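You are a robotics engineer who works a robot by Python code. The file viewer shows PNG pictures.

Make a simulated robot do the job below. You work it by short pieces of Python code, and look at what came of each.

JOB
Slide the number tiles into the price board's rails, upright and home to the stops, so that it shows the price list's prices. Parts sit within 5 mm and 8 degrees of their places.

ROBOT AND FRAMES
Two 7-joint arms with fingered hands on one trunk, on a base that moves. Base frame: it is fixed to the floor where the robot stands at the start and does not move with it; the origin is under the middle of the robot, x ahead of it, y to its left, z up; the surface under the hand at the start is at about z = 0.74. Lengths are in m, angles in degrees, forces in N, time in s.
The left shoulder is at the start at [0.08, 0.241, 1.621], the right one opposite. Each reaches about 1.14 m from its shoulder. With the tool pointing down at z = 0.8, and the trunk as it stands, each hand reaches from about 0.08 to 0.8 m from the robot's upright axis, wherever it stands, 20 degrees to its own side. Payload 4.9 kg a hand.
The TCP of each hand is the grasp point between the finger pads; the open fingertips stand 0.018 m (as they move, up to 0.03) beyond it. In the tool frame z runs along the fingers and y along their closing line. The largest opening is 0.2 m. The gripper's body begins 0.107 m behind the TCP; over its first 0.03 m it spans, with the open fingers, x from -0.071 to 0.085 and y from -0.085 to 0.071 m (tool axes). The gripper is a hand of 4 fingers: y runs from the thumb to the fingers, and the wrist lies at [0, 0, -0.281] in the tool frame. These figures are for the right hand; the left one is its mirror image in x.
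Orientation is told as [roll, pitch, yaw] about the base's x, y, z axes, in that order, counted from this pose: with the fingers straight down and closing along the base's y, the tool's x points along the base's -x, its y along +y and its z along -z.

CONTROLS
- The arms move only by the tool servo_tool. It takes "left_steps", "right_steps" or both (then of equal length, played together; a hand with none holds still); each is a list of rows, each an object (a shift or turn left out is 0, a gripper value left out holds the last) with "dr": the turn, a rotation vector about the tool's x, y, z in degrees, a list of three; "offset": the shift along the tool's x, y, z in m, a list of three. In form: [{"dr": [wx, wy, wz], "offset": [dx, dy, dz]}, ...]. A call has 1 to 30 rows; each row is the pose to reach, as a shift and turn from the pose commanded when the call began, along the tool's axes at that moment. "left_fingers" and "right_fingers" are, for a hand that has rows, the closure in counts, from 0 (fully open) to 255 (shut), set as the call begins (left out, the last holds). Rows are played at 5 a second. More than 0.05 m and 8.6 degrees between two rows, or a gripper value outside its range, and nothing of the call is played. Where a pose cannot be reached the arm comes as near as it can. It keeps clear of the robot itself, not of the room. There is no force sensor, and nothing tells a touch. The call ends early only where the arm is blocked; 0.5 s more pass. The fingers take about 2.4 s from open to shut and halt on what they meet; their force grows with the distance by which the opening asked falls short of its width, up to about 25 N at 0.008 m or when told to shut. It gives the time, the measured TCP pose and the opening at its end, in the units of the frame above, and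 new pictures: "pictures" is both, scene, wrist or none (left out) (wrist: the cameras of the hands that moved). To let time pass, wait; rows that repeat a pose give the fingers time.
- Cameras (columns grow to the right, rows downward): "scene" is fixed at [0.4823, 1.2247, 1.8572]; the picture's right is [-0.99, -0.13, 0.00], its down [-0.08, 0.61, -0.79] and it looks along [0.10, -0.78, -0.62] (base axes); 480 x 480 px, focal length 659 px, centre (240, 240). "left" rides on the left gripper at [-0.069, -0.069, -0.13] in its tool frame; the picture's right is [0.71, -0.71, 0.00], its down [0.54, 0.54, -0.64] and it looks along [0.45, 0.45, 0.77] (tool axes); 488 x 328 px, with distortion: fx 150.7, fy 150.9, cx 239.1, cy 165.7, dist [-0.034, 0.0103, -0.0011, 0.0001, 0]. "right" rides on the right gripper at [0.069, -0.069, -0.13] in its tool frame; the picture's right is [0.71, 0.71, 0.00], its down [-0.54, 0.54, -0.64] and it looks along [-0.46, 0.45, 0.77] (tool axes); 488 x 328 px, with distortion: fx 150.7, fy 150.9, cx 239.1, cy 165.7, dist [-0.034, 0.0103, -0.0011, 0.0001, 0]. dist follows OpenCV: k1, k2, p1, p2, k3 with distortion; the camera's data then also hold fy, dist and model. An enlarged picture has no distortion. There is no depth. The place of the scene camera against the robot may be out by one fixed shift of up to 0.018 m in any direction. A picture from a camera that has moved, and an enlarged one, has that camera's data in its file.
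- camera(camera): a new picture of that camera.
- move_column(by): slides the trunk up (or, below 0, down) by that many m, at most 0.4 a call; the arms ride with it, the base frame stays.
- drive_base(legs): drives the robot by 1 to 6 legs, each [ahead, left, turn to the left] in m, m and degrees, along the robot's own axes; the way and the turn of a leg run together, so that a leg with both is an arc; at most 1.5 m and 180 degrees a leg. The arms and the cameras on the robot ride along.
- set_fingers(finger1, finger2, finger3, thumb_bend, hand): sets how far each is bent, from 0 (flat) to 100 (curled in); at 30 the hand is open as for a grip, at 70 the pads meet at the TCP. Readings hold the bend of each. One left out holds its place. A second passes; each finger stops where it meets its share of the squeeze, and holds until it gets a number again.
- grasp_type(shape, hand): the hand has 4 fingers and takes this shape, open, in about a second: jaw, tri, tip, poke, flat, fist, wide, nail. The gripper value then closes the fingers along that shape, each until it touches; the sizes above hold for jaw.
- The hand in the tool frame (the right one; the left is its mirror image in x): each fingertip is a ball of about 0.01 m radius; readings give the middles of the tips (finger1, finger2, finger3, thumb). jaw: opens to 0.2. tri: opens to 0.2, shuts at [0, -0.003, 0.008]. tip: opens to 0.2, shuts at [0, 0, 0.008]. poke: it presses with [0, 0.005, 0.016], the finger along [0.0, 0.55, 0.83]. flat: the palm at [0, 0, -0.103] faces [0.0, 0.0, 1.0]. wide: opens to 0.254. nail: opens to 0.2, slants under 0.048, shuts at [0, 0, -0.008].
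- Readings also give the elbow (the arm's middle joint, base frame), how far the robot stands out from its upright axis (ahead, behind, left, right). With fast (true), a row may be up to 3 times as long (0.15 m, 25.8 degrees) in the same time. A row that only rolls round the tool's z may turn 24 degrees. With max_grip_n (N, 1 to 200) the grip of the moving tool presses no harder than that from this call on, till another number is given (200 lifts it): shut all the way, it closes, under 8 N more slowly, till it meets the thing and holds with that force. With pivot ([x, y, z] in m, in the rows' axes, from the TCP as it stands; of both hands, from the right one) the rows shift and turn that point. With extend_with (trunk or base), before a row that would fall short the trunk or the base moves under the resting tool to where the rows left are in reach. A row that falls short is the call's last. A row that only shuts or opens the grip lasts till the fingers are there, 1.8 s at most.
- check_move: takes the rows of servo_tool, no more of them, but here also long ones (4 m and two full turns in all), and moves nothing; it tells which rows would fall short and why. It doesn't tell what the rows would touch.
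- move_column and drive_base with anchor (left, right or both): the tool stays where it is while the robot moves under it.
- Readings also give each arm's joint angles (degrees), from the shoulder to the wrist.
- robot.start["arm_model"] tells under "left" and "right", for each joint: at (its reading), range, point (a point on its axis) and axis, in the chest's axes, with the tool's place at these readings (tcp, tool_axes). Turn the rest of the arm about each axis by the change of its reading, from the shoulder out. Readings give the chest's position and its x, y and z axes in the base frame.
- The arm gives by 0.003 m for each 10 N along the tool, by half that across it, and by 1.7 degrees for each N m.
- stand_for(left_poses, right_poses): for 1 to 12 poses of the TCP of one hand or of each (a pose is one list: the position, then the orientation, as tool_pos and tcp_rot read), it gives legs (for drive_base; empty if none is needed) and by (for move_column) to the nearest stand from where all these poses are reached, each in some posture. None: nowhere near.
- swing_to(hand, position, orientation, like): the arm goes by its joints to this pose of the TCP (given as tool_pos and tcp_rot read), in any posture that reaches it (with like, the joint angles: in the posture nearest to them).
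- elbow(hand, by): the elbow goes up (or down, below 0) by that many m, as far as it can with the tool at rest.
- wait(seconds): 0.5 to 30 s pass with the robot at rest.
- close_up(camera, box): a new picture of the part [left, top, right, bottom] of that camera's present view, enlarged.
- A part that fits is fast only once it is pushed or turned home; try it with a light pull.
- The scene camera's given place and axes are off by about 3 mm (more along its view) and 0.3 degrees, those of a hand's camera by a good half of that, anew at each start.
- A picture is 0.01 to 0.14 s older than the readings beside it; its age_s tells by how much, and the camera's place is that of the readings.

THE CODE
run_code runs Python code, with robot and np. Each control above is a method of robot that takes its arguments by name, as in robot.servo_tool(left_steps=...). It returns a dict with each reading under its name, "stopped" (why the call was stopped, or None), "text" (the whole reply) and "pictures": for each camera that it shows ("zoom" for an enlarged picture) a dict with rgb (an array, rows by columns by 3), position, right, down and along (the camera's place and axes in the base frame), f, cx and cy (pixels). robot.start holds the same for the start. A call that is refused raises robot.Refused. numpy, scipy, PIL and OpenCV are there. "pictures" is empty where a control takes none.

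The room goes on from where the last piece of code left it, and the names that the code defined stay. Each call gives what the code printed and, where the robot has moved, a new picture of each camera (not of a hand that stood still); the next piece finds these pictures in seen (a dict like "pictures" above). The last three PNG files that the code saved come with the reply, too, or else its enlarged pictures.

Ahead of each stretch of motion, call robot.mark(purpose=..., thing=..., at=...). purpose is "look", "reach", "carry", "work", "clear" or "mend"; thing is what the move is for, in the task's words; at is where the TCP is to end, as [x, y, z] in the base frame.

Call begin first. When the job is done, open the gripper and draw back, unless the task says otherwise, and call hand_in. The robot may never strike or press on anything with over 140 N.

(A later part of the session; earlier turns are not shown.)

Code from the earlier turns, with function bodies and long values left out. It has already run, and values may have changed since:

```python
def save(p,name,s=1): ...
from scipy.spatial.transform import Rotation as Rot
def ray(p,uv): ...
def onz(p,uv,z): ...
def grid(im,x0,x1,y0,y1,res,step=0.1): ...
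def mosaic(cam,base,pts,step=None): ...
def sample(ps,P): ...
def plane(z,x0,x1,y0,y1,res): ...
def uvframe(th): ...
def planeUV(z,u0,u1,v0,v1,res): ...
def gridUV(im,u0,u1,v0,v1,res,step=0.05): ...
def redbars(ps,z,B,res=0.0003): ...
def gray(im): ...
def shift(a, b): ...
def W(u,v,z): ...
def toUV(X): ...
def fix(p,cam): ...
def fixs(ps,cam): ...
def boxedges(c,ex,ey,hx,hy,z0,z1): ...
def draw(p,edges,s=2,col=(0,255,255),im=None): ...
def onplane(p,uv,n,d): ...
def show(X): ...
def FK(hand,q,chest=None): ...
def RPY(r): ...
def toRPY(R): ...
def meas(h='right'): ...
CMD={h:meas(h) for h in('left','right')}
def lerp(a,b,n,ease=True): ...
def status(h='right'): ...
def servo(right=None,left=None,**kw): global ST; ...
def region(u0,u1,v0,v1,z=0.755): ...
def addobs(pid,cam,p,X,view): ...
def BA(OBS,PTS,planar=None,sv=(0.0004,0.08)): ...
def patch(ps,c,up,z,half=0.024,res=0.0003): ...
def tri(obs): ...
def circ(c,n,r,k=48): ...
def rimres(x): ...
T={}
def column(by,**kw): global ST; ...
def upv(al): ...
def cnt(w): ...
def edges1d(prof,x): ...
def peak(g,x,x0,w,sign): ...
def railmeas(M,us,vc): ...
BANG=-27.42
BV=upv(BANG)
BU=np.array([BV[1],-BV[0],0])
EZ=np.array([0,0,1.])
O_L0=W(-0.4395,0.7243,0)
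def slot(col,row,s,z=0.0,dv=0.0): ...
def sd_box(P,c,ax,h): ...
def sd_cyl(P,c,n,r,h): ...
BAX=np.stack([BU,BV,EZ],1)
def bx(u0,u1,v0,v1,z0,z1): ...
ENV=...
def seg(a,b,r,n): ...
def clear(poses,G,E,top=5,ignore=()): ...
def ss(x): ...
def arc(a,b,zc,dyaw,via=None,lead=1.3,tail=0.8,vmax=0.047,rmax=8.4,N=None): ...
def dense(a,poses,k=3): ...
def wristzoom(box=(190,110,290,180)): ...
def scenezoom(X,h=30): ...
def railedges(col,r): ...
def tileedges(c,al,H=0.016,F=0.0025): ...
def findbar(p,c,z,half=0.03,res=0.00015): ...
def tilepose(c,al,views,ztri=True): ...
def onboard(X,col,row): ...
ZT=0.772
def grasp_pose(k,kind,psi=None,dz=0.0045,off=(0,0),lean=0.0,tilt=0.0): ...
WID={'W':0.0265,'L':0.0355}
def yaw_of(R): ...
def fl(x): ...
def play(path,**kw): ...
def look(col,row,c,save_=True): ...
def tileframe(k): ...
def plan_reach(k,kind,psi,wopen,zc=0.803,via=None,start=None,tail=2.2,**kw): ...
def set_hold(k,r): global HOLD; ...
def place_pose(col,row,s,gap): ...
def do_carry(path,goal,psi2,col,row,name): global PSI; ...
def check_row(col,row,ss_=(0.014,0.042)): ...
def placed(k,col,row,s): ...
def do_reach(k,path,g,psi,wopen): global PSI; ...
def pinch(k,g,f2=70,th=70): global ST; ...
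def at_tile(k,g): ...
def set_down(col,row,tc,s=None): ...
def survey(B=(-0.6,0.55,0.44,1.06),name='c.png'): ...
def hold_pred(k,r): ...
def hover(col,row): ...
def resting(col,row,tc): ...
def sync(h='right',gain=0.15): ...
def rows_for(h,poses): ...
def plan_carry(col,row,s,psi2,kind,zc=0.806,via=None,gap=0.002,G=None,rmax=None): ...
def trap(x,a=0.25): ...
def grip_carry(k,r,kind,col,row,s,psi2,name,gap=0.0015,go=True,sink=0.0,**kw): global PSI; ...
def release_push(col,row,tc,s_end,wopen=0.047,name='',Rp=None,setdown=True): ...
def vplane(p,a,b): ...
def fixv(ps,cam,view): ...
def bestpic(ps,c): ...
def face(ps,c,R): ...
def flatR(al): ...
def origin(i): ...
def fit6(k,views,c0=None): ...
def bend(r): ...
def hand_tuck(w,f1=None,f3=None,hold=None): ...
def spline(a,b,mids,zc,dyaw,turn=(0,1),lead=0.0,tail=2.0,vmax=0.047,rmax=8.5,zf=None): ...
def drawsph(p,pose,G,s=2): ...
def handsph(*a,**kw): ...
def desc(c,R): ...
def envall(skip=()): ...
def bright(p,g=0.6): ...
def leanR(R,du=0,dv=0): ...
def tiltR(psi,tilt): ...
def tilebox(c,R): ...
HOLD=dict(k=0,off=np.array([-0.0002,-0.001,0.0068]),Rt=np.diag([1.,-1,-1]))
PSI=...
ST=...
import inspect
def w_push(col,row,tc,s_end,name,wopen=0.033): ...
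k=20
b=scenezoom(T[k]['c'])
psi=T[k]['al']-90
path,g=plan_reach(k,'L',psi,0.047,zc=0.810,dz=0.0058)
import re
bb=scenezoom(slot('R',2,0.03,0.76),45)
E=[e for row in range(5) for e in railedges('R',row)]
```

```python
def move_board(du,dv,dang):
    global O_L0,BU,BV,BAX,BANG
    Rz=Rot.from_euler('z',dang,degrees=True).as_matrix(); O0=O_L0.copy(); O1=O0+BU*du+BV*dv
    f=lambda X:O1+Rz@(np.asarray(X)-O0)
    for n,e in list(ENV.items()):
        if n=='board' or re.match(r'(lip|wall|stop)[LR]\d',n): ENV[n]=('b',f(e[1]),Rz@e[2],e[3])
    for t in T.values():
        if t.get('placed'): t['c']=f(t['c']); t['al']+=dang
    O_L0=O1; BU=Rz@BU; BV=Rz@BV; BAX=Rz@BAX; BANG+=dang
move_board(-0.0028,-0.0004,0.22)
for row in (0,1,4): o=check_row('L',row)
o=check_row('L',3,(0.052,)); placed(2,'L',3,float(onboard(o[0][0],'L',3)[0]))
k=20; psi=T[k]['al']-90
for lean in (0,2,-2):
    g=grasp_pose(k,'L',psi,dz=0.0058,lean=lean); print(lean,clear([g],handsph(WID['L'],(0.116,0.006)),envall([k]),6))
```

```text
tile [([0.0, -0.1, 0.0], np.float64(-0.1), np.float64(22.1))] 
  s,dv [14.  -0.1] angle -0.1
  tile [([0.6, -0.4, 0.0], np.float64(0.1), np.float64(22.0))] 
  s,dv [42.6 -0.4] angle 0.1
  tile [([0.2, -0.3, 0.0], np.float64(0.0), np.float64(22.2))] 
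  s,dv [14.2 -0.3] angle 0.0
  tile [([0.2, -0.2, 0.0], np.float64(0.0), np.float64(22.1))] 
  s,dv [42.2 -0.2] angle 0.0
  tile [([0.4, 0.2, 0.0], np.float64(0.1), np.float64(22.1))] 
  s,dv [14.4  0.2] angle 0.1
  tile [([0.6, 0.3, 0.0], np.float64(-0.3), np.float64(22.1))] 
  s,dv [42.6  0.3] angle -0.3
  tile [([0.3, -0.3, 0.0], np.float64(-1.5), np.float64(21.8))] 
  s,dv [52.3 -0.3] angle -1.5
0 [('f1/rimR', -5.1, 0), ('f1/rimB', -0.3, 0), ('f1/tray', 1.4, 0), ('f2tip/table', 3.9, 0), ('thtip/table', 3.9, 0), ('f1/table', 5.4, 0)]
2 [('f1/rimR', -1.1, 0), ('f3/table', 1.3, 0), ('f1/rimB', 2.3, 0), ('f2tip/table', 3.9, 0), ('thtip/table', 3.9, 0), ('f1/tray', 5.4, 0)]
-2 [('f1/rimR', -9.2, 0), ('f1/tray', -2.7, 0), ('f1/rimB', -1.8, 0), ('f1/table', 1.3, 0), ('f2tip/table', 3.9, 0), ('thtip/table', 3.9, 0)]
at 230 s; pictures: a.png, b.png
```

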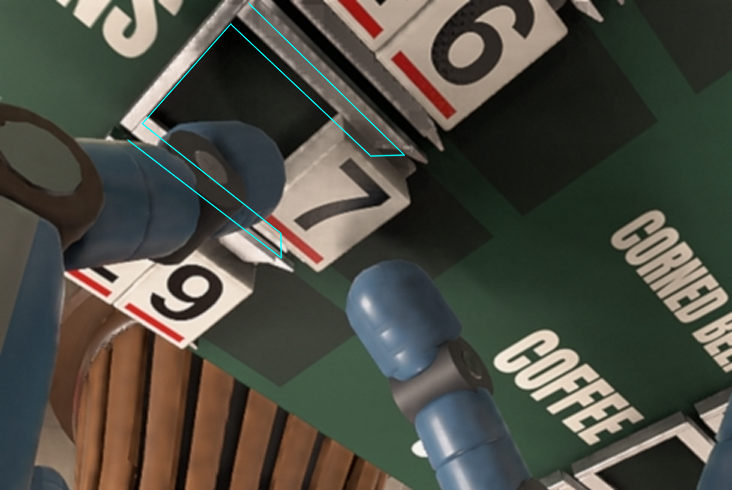

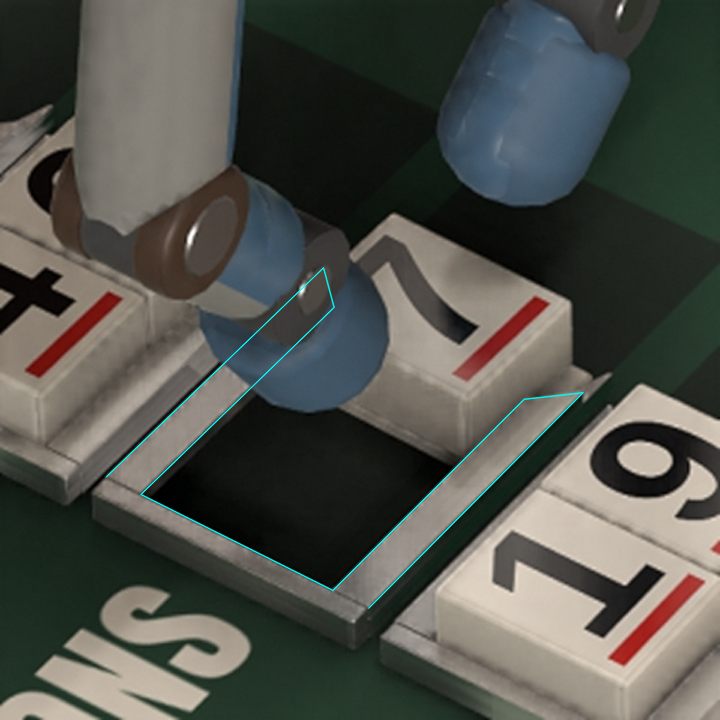

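```python
PLEAN=0.0
def hold_pred(k,r):
    set_hold(k,r); HOLD['off'][1]=0.0003; HOLD['dal']=r[1]-PSI
def place_pose(col,row,s,gap):
    R=RPY([0,0,BANG-HOLD['dal']]); R=Rot.from_rotvec(R[:,1]*np.radians(PLEAN)).as_matrix()@R
    return slot(col,row,s,ZT+gap)-R@HOLD['off'],R
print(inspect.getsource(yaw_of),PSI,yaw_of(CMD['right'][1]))
path,g=plan_reach(k,'L',psi,0.047,zc=0.812,dz=0.0058,lean=2)
r=do_reach(k,path,g,psi,0.047)
grip_carry(k,r,'L','L',3,0.088,psi-(T[k]['al']-BANG),'number tile 0',zc=0.812,gap=0.0,go=False)
```

```text
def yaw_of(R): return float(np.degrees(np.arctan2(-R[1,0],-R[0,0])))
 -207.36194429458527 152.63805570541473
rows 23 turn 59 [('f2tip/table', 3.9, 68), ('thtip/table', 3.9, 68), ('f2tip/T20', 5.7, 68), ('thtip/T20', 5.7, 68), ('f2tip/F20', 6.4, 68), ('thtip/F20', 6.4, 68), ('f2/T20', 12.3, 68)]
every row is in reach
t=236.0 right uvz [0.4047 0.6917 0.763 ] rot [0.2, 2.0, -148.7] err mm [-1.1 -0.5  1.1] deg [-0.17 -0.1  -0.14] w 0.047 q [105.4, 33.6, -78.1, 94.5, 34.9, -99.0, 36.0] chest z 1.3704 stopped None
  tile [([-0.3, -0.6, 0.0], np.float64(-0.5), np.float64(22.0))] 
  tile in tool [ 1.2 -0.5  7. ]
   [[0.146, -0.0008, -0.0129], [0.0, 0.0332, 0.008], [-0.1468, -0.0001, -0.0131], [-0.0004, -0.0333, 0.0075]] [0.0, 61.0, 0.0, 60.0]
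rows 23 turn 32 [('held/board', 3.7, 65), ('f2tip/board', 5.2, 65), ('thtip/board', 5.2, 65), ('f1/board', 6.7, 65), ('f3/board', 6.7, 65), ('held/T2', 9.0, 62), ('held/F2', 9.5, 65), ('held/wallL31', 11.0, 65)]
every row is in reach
at 236 s; pictures: scene, right, a.png, b.png
```

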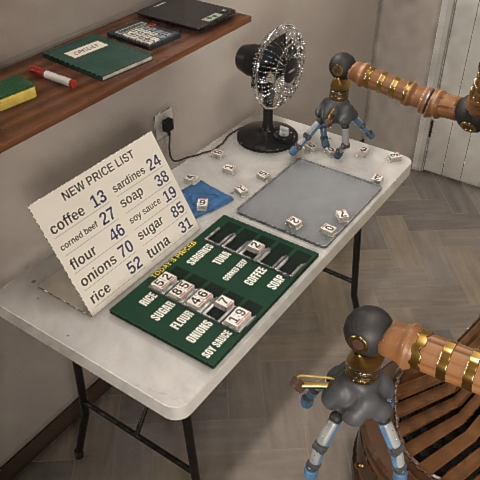

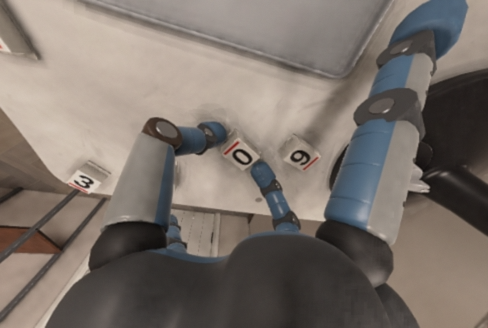

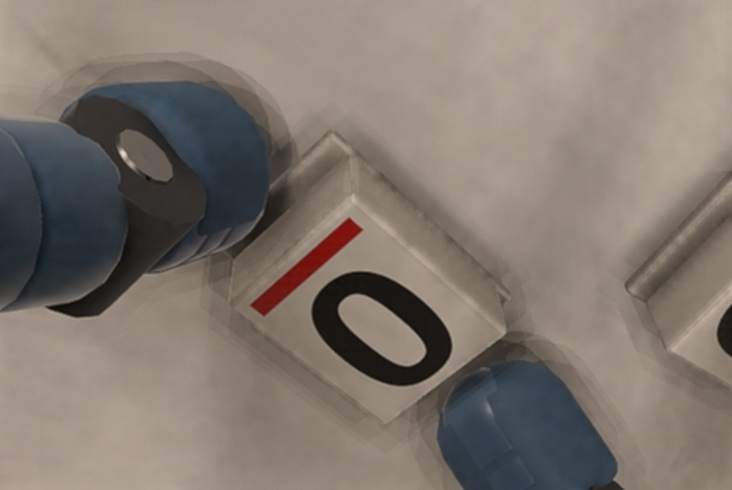

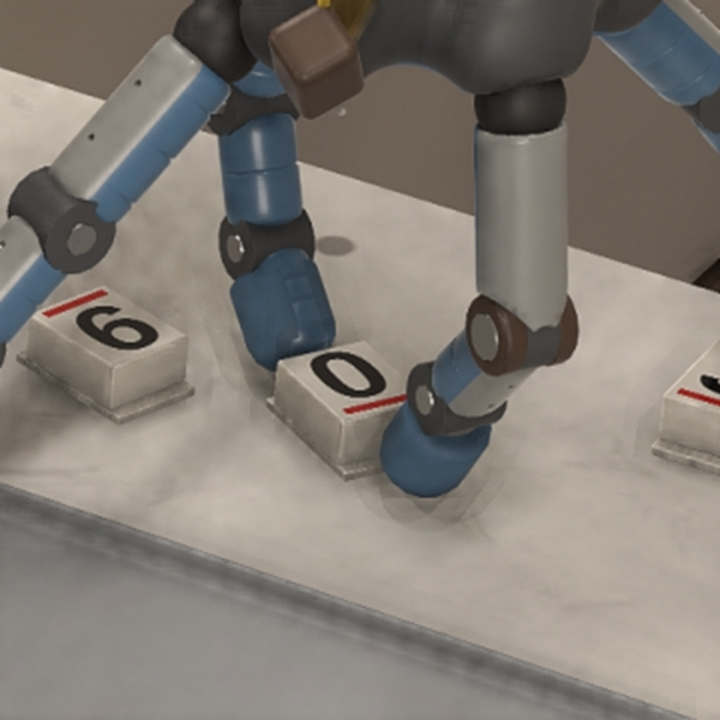

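```python
bb=scenezoom(slot('R',2,0.03,0.76),48); E=[e for row in range(5) for e in railedges('R',row)]; save(draw(bb,E,2),'c.png')
q=tilepose(T[9]['c'],BANG,[scenezoom(T[9]['c'],24)],False); print(onboard(q[0],'R',2))
rh=grip_carry(k,r,'L','L',3,0.088,psi-(T[k]['al']-BANG),'number tile 0',zc=0.812,gap=0.0,sink=0.001,go=True)
```

```text
tile [([0.6, -0.4, 0.0], np.float64(-1.0), np.float64(22.1))] 
[ 4.09749068e-02 -3.56720163e-04  7.72000000e-01]
rows 23 turn 32 [('held/board', 2.7, 65), ('f2tip/board', 4.2, 65), ('thtip/board', 4.2, 65), ('f1/board', 5.7, 65), ('f3/board', 5.7, 65), ('held/T2', 9.0, 62), ('held/F2', 9.2, 65), ('held/wallL31', 10.8, 65)]
every row is in reach
t=242.4 right uvz [-0.3528  0.5558  0.777 ] rot [0.0, -0.2, -116.7] err mm [ 0.  -1.  -0.4] deg [-0.18  0.09 -0.03] w 0.0326 q [10.2, 40.9, -65.4, 78.7, 36.8, -96.7, 80.4] chest z 1.3711 stopped None
   [[0.1148, 0.0004, 0.0062], [0.0001, 0.0265, 0.0081], [-0.1158, 0.0005, 0.0064], [0.0, -0.0244, 0.007]] [27.0, 63.0, 26.0, 64.0]
  tile [([1.4, 0.9, -2.4], np.float64(0.7), np.float64(21.9)), ([0.8, 1.7, -2.4], np.float64(2.0), np.float64(19.5))] z 0.7692 res [np.float64(1.3), np.float64(1.4)]
  tile [([0.2, -0.2, 0.0], np.float64(0.7), np.float64(21.9)), ([-1.3, 0.2, -0.0], np.float64(2.0), np.float64(19.5))] 
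  on board s,dv,z [88.4, 0.5, 771.6] angle 1.3
at 242 s; pictures: scene, right, c.png, a.png, b.png
```

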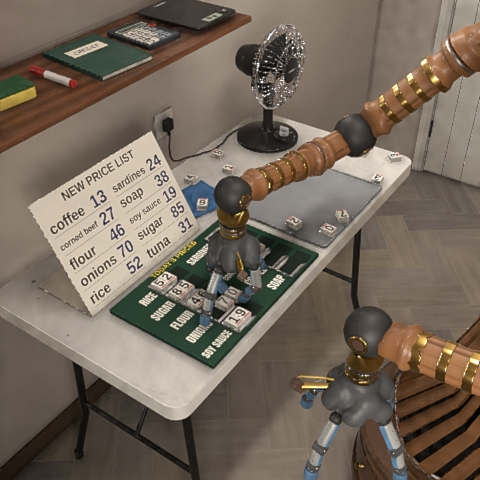

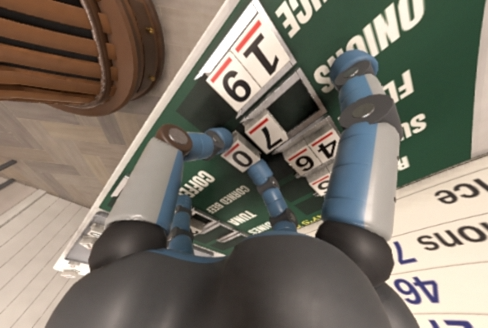

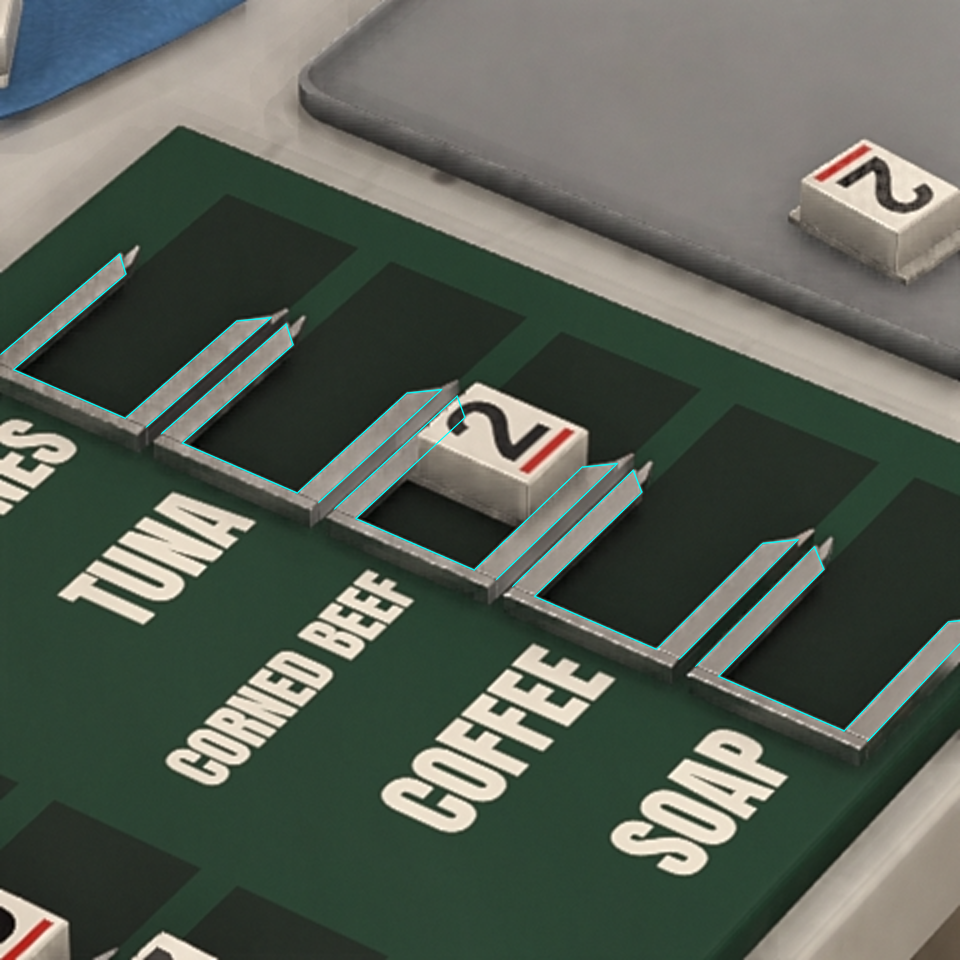

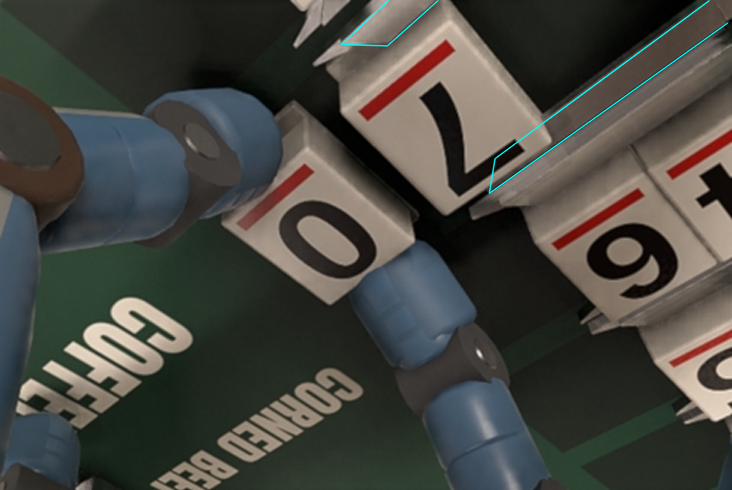

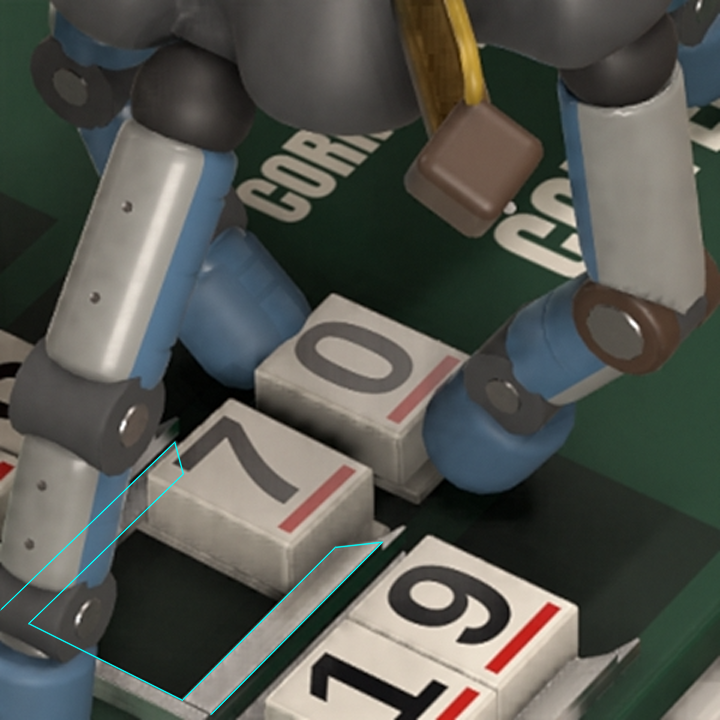

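```python
release_push('L',3,rh[0],0.0402,name='number tile 0')
o=check_row('L',3)
placed(2,'L',3,0.014); placed(20,'L',3,0.042)
```

```text
t=244.4 right uvz [-0.3228  0.5578  0.7785] rot [0.0, 0.1, -116.9] err mm [ 1.1 -2.4  1.7] deg [ 0.09 -0.05 -0.23] w 0.0469 q [15.5, 38.8, -67.8, 83.6, 35.9, -98.3, 79.8] chest z 1.3707 stopped None
t=248.7 right uvz [-0.3705  0.5551  0.8015] rot [0.0, 0.0, -116.9] err mm [-0.8 -0.4  0.7] deg [ 0.    0.   -0.23] w 0.0085 q [8.0, 43.5, -64.6, 78.1, 38.8, -97.8, 82.0] chest z 1.3709 stopped None
   [[0.1447, -0.0002, -0.0124], [0.0004, 0.0138, 0.0086], [-0.1453, 0.0006, -0.0123], [0.0001, -0.0143, 0.0077]] [0.0, 69.0, 0.0, 68.0]
  tile [([0.0, -0.4, 0.0], np.float64(-0.0), np.float64(21.9))] 
  s,dv [14.  -0.4] angle -0.0
  tile [([0.0, 0.3, 0.0], np.float64(-0.1), np.float64(21.8))] 
  s,dv [42.   0.3] angle -0.1
at 249 s; pictures: scene, right, a.png, b.png
```

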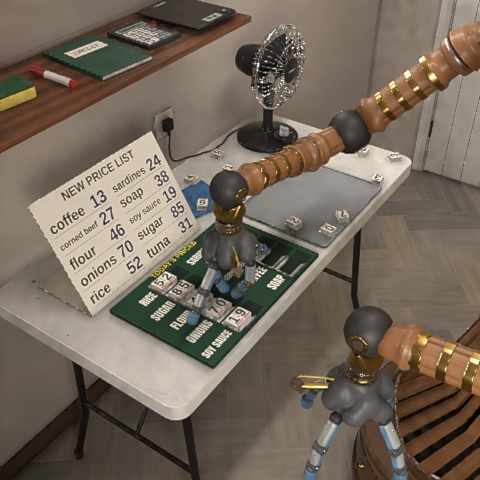

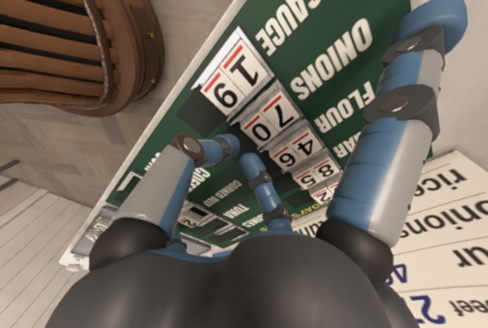

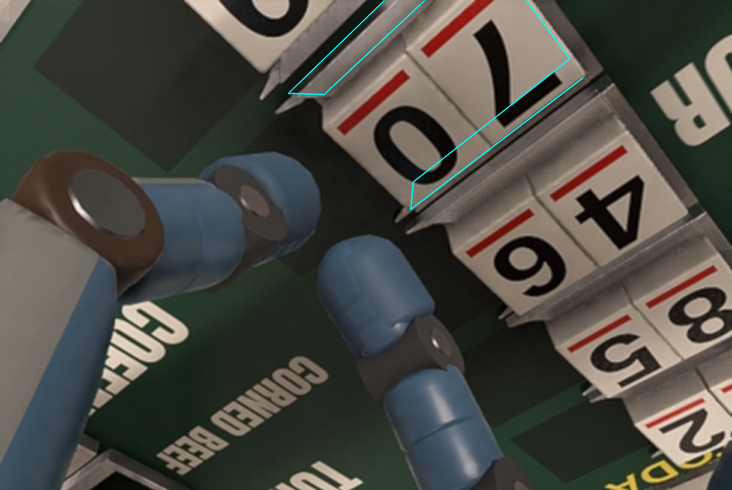

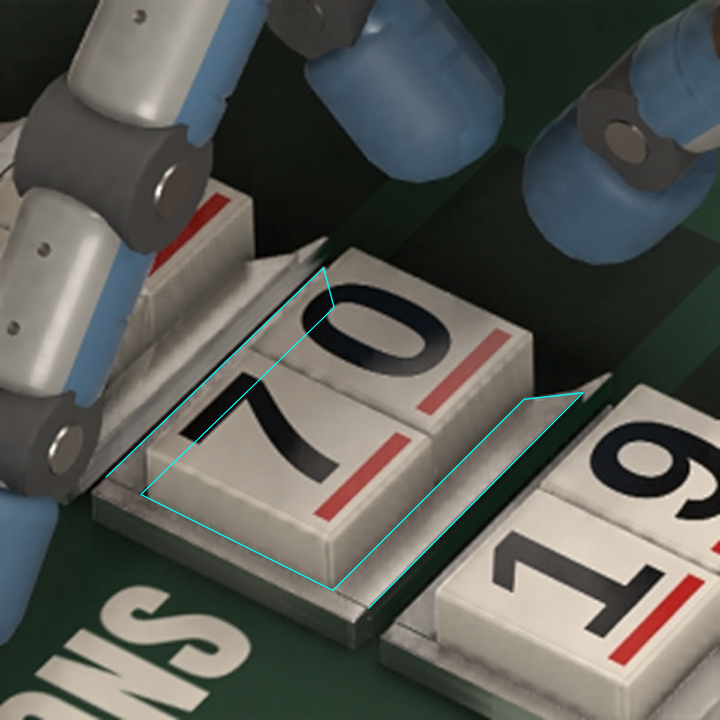

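```python
placed(9,'R',2,0.041)
k=3
b=scenezoom(T[k]['c']); r=tilepose(T[k]['c'],T[k]['al'],[b],False); save(b,'b.png')
psi=T[k]['al']-270
for lean in (0,2,3,4):
  for ox in (0,-0.003,0.003):
    g=grasp_pose(k,'L',psi,dz=0.0052,lean=lean,off=(ox,0)); print(lean,ox,show(g[0]),clear([g],handsph(0.047),envall([k]),3),clear([g],handsph(WID['L'],(0.130,-0.002)),envall([k]),3))
pl=(slot('R',0,0.085,ZT+0.005),RPY([0,0,62.8])); pe=(slot('R',0,0.068,ZT+0.005),pl[1])
print(clear([pl],handsph(WID['L'],(0.116,0.006)),envall([k]),8)); print(clear([pe],handsph(0.009),envall([k]),8))
```

```text
tile [([0.1, 0.0, 0.0], np.float64(0.1), np.float64(22.0))] 
0 0 [-0.005  0.592  0.765] [('f1/T9', -0.9, 0), ('f2tip/tray', 3.4, 0), ('thtip/tray', 3.4, 0)] [('f1/board', 1.7, 0), ('f2tip/tray', 3.4, 0), ('thtip/tray', 3.4, 0)]
0 -0.003 [-0.002  0.591  0.765] [('f1/T9', 1.8, 0), ('f2tip/tray', 3.4, 0), ('thtip/tray', 3.4, 0)] [('f1/board', 1.7, 0), ('f2tip/tray', 3.4, 0), ('thtip/tray', 3.4, 0)]
0 0.003 [-0.008  0.592  0.765] [('f1/T9', -3.4, 0), ('f2tip/tray', 3.4, 0), ('thtip/tray', 3.4, 0)] [('f1/board', 1.7, 0), ('f2tip/tray', 3.4, 0), ('thtip/tray', 3.4, 0)]
2 0 [-0.005  0.592  0.765] [('f1/T9', 2.7, 0), ('f2tip/tray', 3.4, 0), ('thtip/tray', 3.4, 0)] [('f2tip/tray', 3.4, 0), ('thtip/tray', 3.4, 0), ('f1/board', 6.3, 0)]
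2 -0.003 [-0.002  0.591  0.765] [('f2tip/tray', 3.4, 0), ('thtip/tray', 3.4, 0), ('f1/T9', 5.0, 0)] [('f2tip/tray', 3.4, 0), ('thtip/tray', 3.4, 0), ('f1/board', 6.3, 0)]
2 0.003 [-0.008  0.592  0.765] [('f1/T9', 0.9, 0), ('f2tip/tray', 3.4, 0), ('thtip/tray', 3.4, 0)] [('f2tip/tray', 3.4, 0), ('thtip/tray', 3.4, 0), ('f1/board', 6.3, 0)]
3 0 [-0.005  0.592  0.765] [('f2tip/tray', 3.4, 0), ('thtip/tray', 3.4, 0), ('f1/T9', 4.9, 0)] [('f2tip/tray', 3.4, 0), ('thtip/tray', 3.4, 0), ('f3/tray', 6.1, 0)]
3 -0.003 [-0.002  0.591  0.765] [('f2tip/tray', 3.4, 0), ('thtip/tray', 3.4, 0), ('f1/T9', 6.9, 0)] [('f2tip/tray', 3.4, 0), ('thtip/tray', 3.4, 0), ('f3/tray', 6.1, 0)]
3 0.003 [-0.008  0.592  0.765] [('f1/T9', 3.2, 0), ('f2tip/tray', 3.4, 0), ('thtip/tray', 3.4, 0)] [('f2tip/tray', 3.4, 0), ('thtip/tray', 3.4, 0), ('f3/tray', 6.1, 0)]
4 0 [-0.005  0.592  0.765] [('f2tip/tray', 3.4, 0), ('thtip/tray', 3.4, 0), ('f1/T9', 7.2, 0)] [('f2tip/tray', 3.4, 0), ('thtip/tray', 3.4, 0), ('f3/tray', 3.8, 0)]
4 -0.003 [-0.002  0.591  0.765] [('f2tip/tray', 3.4, 0), ('thtip/tray', 3.4, 0), ('f2tip/table', 7.4, 0)] [('f2tip/tray', 3.4, 0), ('thtip/tray', 3.4, 0), ('f3/tray', 3.8, 0)]
4 0.003 [-0.008  0.592  0.765] [('f2tip/tray', 3.4, 0), ('thtip/tray', 3.4, 0), ('f1/T9', 5.6, 0)] [('f2tip/tray', 3.4, 0), ('thtip/tray', 3.4, 0), ('f3/tray', 3.8, 0)]
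[('f2tip/board', 3.8, 0), ('thtip/board', 3.8, 0), ('f3/board', 5.3, 0), ('thtip/wallR01', 11.9, 0), ('f2tip/wallR0-1', 11.9, 0), ('f2tip/wallR11', 12.0, 0), ('f2/board', 14.3, 0), ('th/board', 14.3, 0)]
[('thtip/wallR01', 2.8, 0), ('f2tip/wallR0-1', 2.8, 0), ('f2tip/board', 3.8, 0), ('thtip/board', 3.8, 0), ('f2tip/lipR0-1', 5.7, 0), ('thtip/lipR01', 5.7, 0), ('f2tip/wallR11', 8.8, 0), ('th/wallR01', 10.5, 0)]
at 249 s; pictures: b.png
```

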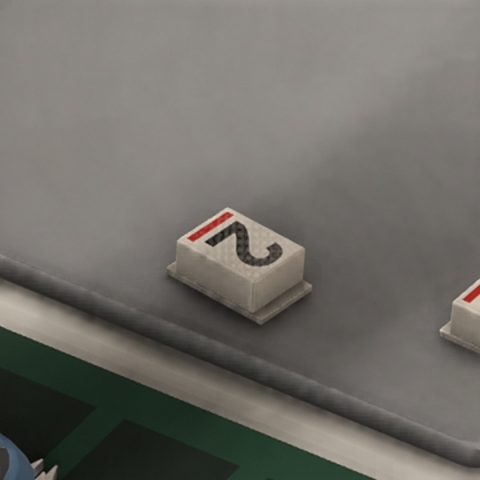

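```python
path,g=plan_reach(k,'L',psi,0.047,zc=0.810,dz=0.005,lean=3.5,off=(-0.001,0),tail=2.6)
r=do_reach(k,path,g,psi,0.047)
psi2=psi-(T[k]['al']-BANG)+360
grip_carry(k,r,'L','R',0,0.085,psi2,'number tile 2',zc=0.812,gap=0.0,go=False,via=W(-0.04,0.65,0.8))
```

```text
rows 12 turn -10 [('f2tip/tray', 3.2, 35), ('thtip/tray', 3.2, 35), ('thtip/T3', 5.7, 34), ('f2tip/T3', 5.7, 34), ('thtip/F3', 5.9, 35), ('f2tip/F3', 5.9, 35), ('f1/T9', 6.5, 35)]
every row is in reach
t=251.6 right uvz [-0.0032  0.5919  0.7661] rot [-0.1, 3.3, -126.6] err mm [-0.2 -0.7  0.9] deg [-0.1   0.2  -0.04] w 0.0481 q [86.9, 21.0, -97.6, 112.8, 24.0, -105.7, 55.7] chest z 1.3705 stopped None
  tile [([0.1, 0.0, 0.0], np.float64(0.1), np.float64(21.9))] 
  tile in tool [ 1.7 -0.2  6. ]
   [[0.1447, -0.0002, -0.0124], [0.0005, 0.0328, 0.0082], [-0.1453, 0.0006, -0.0123], [-0.0002, -0.0326, 0.0076]] [0.0, 61.0, 0.0, 60.0]
rows 29 turn 189 [('held/board', 2.8, 83), ('f2tip/board', 4.3, 83), ('thtip/board', 4.3, 83), ('held/wallR01', 5.5, 83), ('held/wallR0-1', 5.7, 83), ('f3/board', 5.8, 83), ('f2tip/wallR0-1', 10.5, 83), ('f2tip/wallR11', 10.7, 83)]
every row is in reach
at 252 s; pictures: scene, right, a.png, b.png
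```

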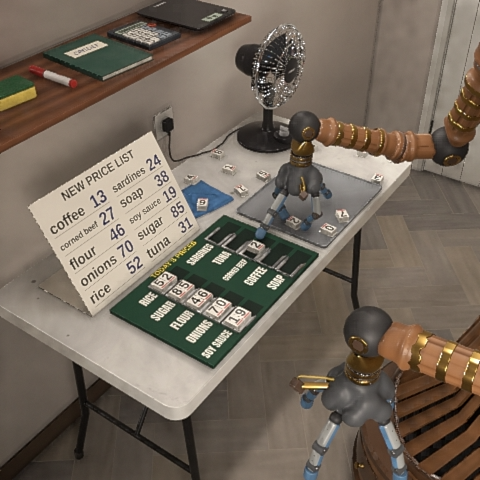

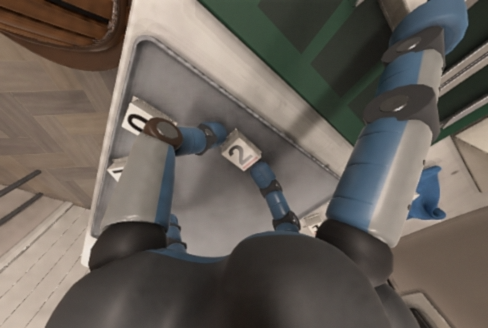

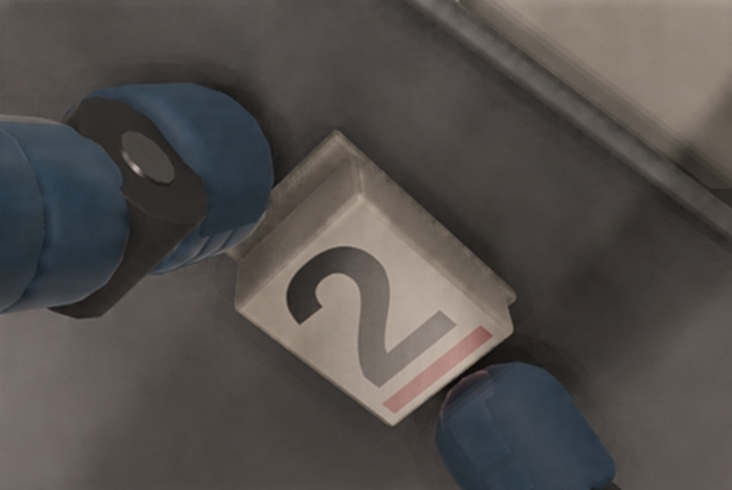

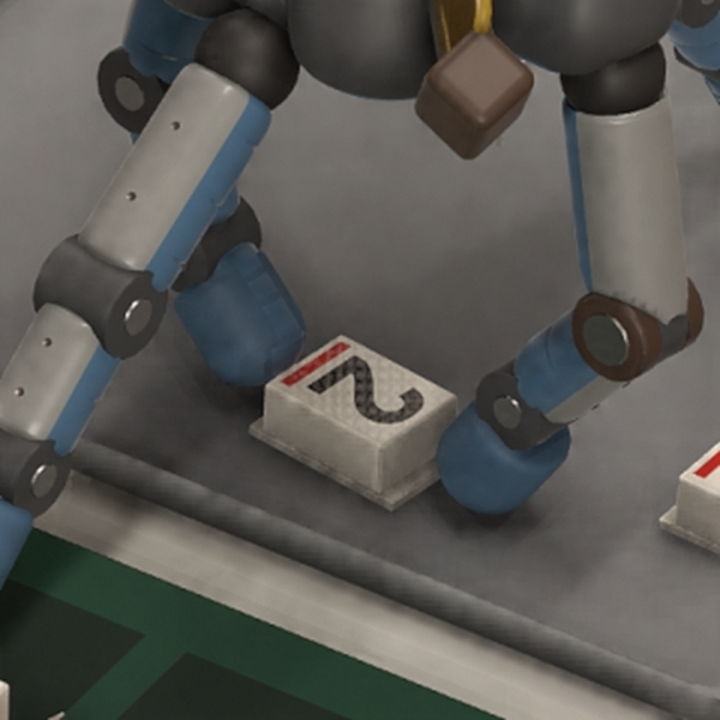

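```python
hold_pred(k,r); pth,goal,_=plan_carry('R',0,0.085,psi2,'L',zc=0.812,via=W(-0.04,0.65,0.8),gap=0.0005)
cc=clear(dense(CMD['right'],pth),handsph(WID['L'],hold='L'),{n:ENV[n] for n in('card','cardfoot')},3); print(cc)
assert cc[0][1]>15
rh=grip_carry(k,r,'L','R',0,0.085,psi2,'number tile 2',zc=0.812,gap=0.0005,go=True,via=W(-0.04,0.65,0.8))
```

```text
rows 29 turn 189 [('held/board', 3.8, 83), ('f2tip/board', 5.3, 83), ('thtip/board', 5.3, 83), ('held/wallR01', 5.8, 83), ('held/wallR0-1', 6.1, 83), ('f2tip/wallR0-1', 11.1, 83), ('f2tip/wallR11', 11.2, 83), ('thtip/wallR01', 11.2, 83)]
every row is in reach
[('f3/card', 32.0, 56), ('th/card', 50.8, 86), ('thtip/cardfoot', 57.6, 86)]
rows 29 turn 189 [('held/board', 3.4, 83), ('f2tip/board', 4.9, 83), ('thtip/board', 4.9, 83), ('held/wallR01', 5.6, 83), ('held/wallR0-1', 5.9, 83), ('f3/board', 6.4, 83), ('f2tip/wallR0-1', 10.8, 83), ('f2tip/wallR11', 11.0, 83)]
every row is in reach
t=258.9 right uvz [-0.1272  0.7232  0.7778] rot [-0.3, 0.0, 62.5] err mm [ 0.1  0.1 -0.3] deg [-0.14 -0.27 -0.17] w 0.0344 q [42.5, 65.5, -103.1, 84.5, 65.7, -75.6, -104.4] chest z 1.3713 stopped None
   [[0.1151, 0.0005, 0.0065], [-0.0002, 0.026, 0.0076], [-0.1268, 0.0001, 0.0015], [-0.0003, -0.0252, 0.0072]] [26.0, 64.0, 17.0, 63.0]
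  tile [([-0.5, -1.1, 0.5], np.float64(-0.3), np.float64(22.2)), ([0.1, -1.5, 0.5], np.float64(-1.2), np.float64(21.6))] z 0.7727 res [np.float64(0.7), np.float64(0.8)]
  tile [([-0.8, -1.4, 0.0], np.float64(-0.3), np.float64(22.2)), ([0.6, -1.2, 0.0], np.float64(-1.2), np.float64(21.6))] 
  on board s,dv,z [84.8, -1.2, 772.2] angle -0.7
at 259 s; pictures: scene, right, a.png, b.png
```

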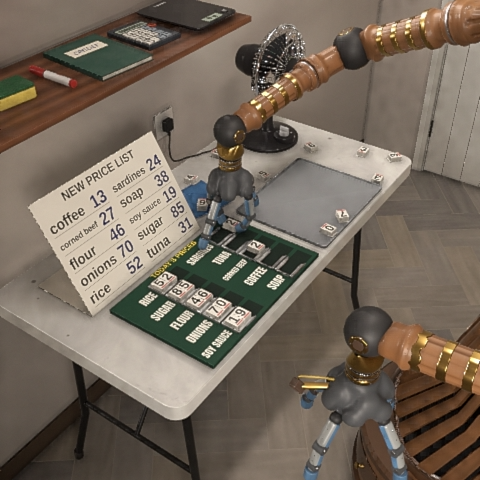

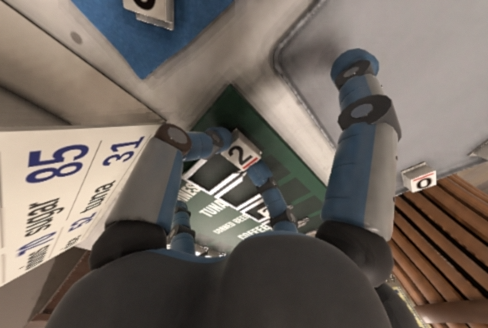

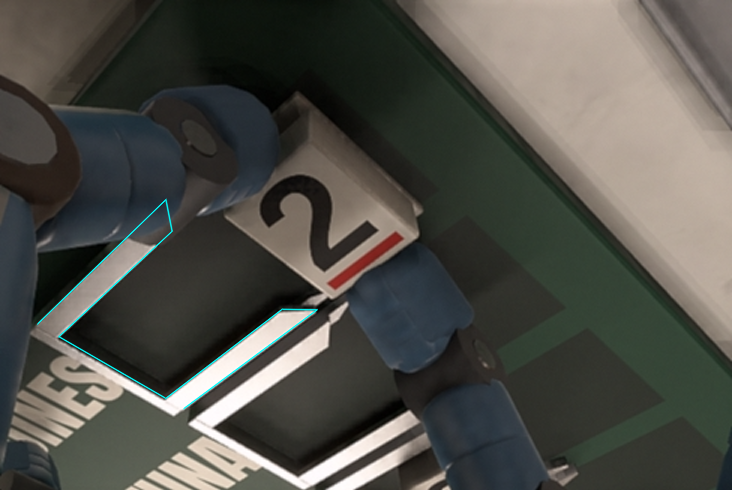

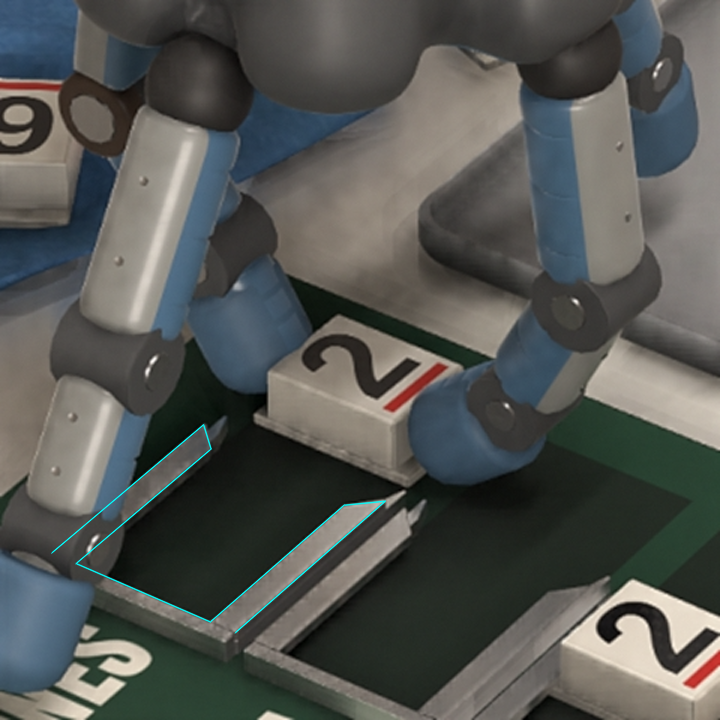

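```python
release_push('R',0,rh[0],0.045,name='number tile 2')
o=check_row('R',0,(0.046,))
placed(3,'R',0,float(onboard(o[0][0],'R',0)[0]))
k=10
b=scenezoom(T[k]['c'],20); r=tilepose(T[k]['c'],T[k]['al'],[b],False); save(b,'c.png',1.5)
print([ (n,show(ENV[n][1]),ENV[n][3]) for n in ('rimF','tray')])
```

```text
t=261.0 right uvz [-0.0952  0.7236  0.7767] rot [-0.4, -0.1, 62.5] err mm [ 1.2 -1.  -0.1] deg [-0.1  -0.4  -0.17] w 0.0468 q [46.8, 65.5, -104.3, 87.3, 65.0, -75.6, -105.5] chest z 1.3713 stopped None
t=264.1 right uvz [-0.1338  0.7213  0.8015] rot [-0.4, 0.0, 62.4] err mm [-1.4  0.7  0.7] deg [-0.18 -0.35 -0.27] w 0.0097 q [42.5, 66.8, -101.9, 86.7, 66.5, -77.5, -103.1] chest z 1.3714 stopped None
   [[0.1462, 0.0003, -0.0121], [0.0001, 0.0143, 0.0075], [-0.1458, -0.0002, -0.0137], [-0.0008, -0.0144, 0.008]] [0.0, 69.0, 0.0, 68.0]
  tile [([-1.1, 0.0, 0.0], np.float64(-0.8), np.float64(22.1))] 
  s,dv [44.9  0. ] angle -0.8
  tile [([0.0, 0.1, 0.0], np.float64(-0.1), np.float64(22.0))] 
[('rimF', array([0.13 , 0.472, 0.745]), array([0.177  , 0.0025 , 0.00525])), ('tray', array([0.13 , 0.618, 0.742]), array([0.177 , 0.1485, 0.002 ]))]
at 264 s; pictures: scene, right, a.png, b.png, c.png
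```

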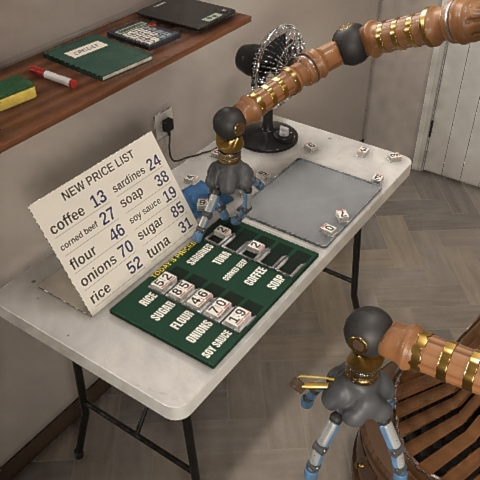

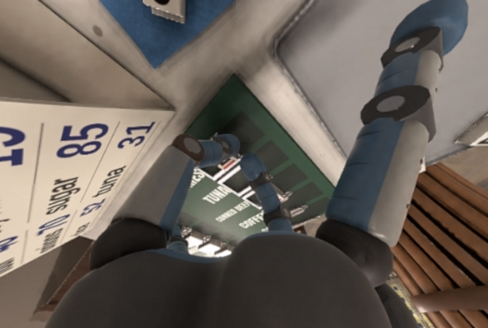

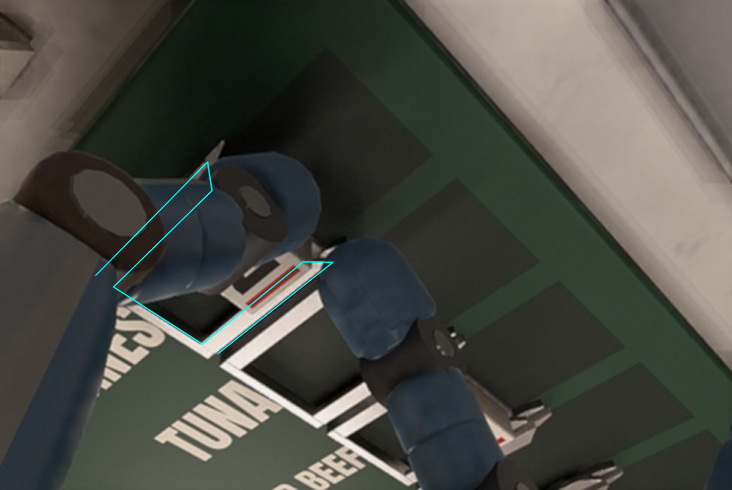

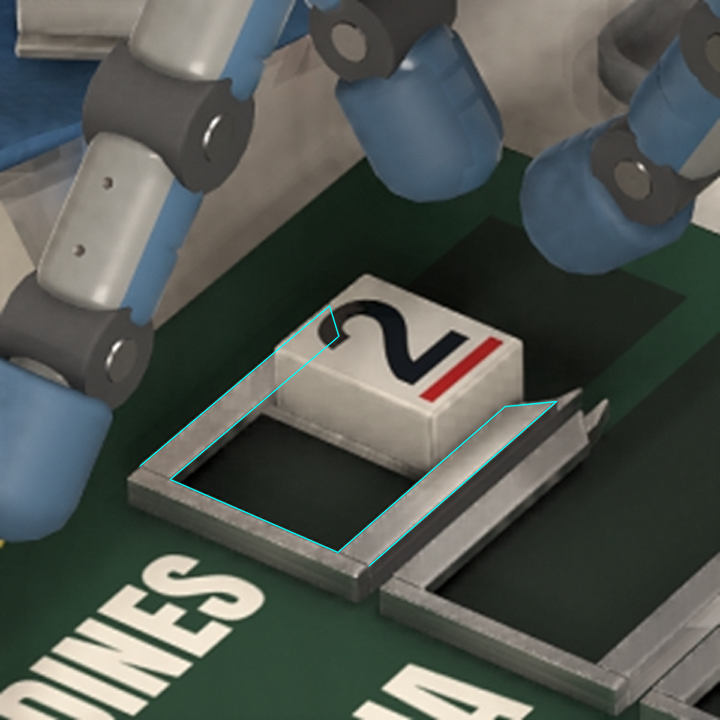

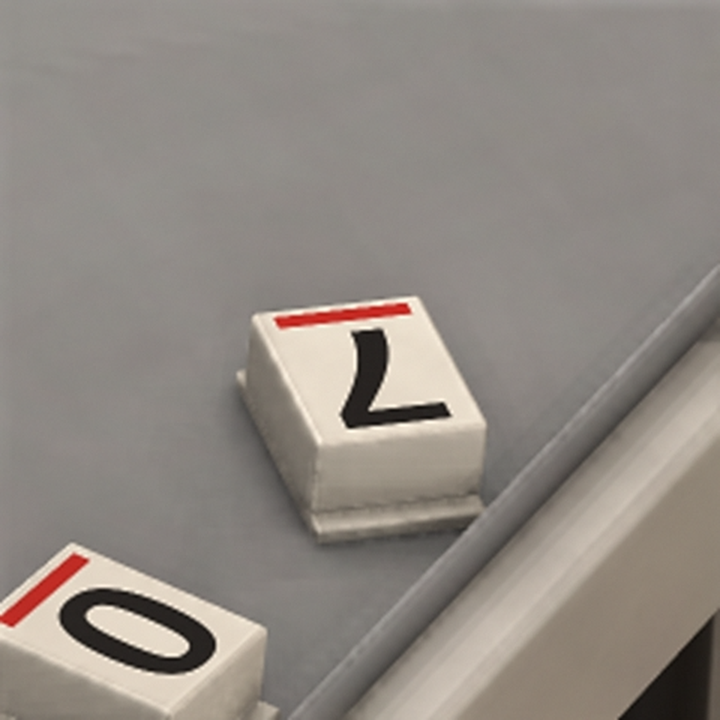

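```python
psi=T[k]['al']-90; up=upv(T[k]['al']); c=T[k]['c']; Rg=RPY([0,0,psi])
sc=[(-0.002,0.7725),(-0.0065,0.7705),(-0.0115,0.7693),(-0.016,0.7672),(-0.0195,0.7653),(-0.020,0.765)]
P=[(np.r_[(c+up*a)[:2],z],Rg) for a,z in sc]
path=arc(CMD['right'],P[0],0.810,psi-PSI,lead=0.0,tail=2.2)+P[1:]
E=envall([k]); print(len(path),clear(dense(CMD['right'],path),handsph(0.047),E,6))
print(clear(dense(CMD['right'],path[:-5]),handsph(0.047),envall(),6))
for q in P: print(clear([q],handsph(0.047),{'rimF':ENV['rimF']},1),clear([q],handsph(0.047),{'T':envall()['T10']},1))
print(clear([P[-1]],handsph(WID['L'],(0.116,0.006)),E,5))
print(robot.check_move(right_steps=rows_for('right',path))['text'].split('\n')[0])
```

```text
16 [('f2tip/rimF', 2.1, 36), ('f2tip/tray', 3.0, 47), ('thtip/tray', 3.0, 47), ('f2tip/table', 7.0, 47), ('thtip/table', 7.0, 47), ('f2/rimF', 8.5, 47)]
[('f2tip/rimF', 4.0, 32), ('f2tip/T10', 4.3, 32), ('thtip/T10', 8.2, 32), ('f2tip/F10', 10.1, 32), ('f2tip/tray', 10.5, 32), ('thtip/tray', 10.5, 32)]
[('f2tip/rimF', 4.0, 0)] [('f2tip/T', 4.3, 0)]
[('f2tip/rimF', 2.2, 0)] [('f2tip/T', -0.6, 0)]
[('f2tip/rimF', 2.3, 0)] [('f2tip/T', -5.7, 0)]
[('f2tip/rimF', 2.5, 0)] [('f2tip/T', -10.3, 0)]
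[('f2tip/rimF', 3.4, 0)] [('f2tip/T', -13.1, 0)]
[('f2tip/rimF', 3.5, 0)] [('f2tip/T', -13.4, 0)]
[('f2tip/tray', 3.0, 0), ('thtip/tray', 3.0, 0), ('f3/tray', 4.5, 0), ('f2tip/table', 7.0, 0), ('thtip/table', 7.0, 0)]
every row is in reach
at 264 s; pictures: scene
```

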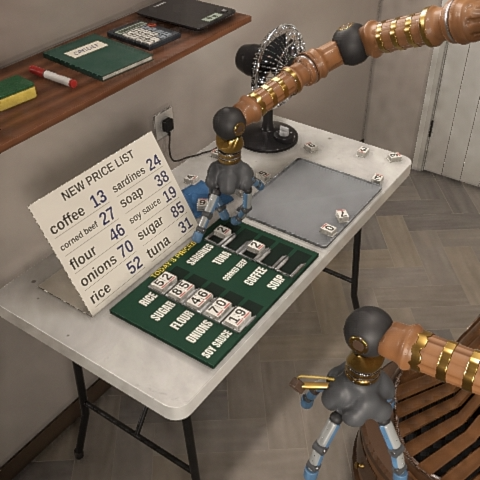

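```python
P2=[P[0],(np.r_[(c+up*-0.0035)[:2],0.7709],Rg)]+P[1:]
path=arc(CMD['right'],P2[0],0.810,psi-PSI,lead=0.0,tail=2.2)+P2[1:]
g=P2[-1]; T[k]['c']=c-up*0.0135
r=do_reach(k,path,g,psi,0.047)
print(r and (show(r[0]),r[1]))
```

```text
t=268.4 right uvz [0.114  0.51   0.7627] rot [0.0, 0.1, 18.1] err mm [ 0.8  0.4 -2.3] deg [-0.03  0.1   0.2 ] w 0.0467 q [88.3, 63.0, -127.4, 125.8, 46.0, -80.0, -57.1] chest z 1.3714 stopped None
  tile [([0.1, 2.9, 0.0], np.float64(1.8), np.float64(22.0))] 
  tile [([0.3, 2.6, 0.0], np.float64(2.1), np.float64(21.9))] 
  tile in tool [-1.1  4.3  2.3]
   [[0.1462, 0.0003, -0.0121], [0.0006, 0.0325, 0.0081], [-0.1458, -0.0002, -0.0137], [-0.0001, -0.0333, 0.0075]] [0.0, 61.0, 0.0, 60.0]
(array([0.11 , 0.508, 0.76 ]), 109.68765103202513)
at 268 s; pictures: scene, right, a.png, b.png
```

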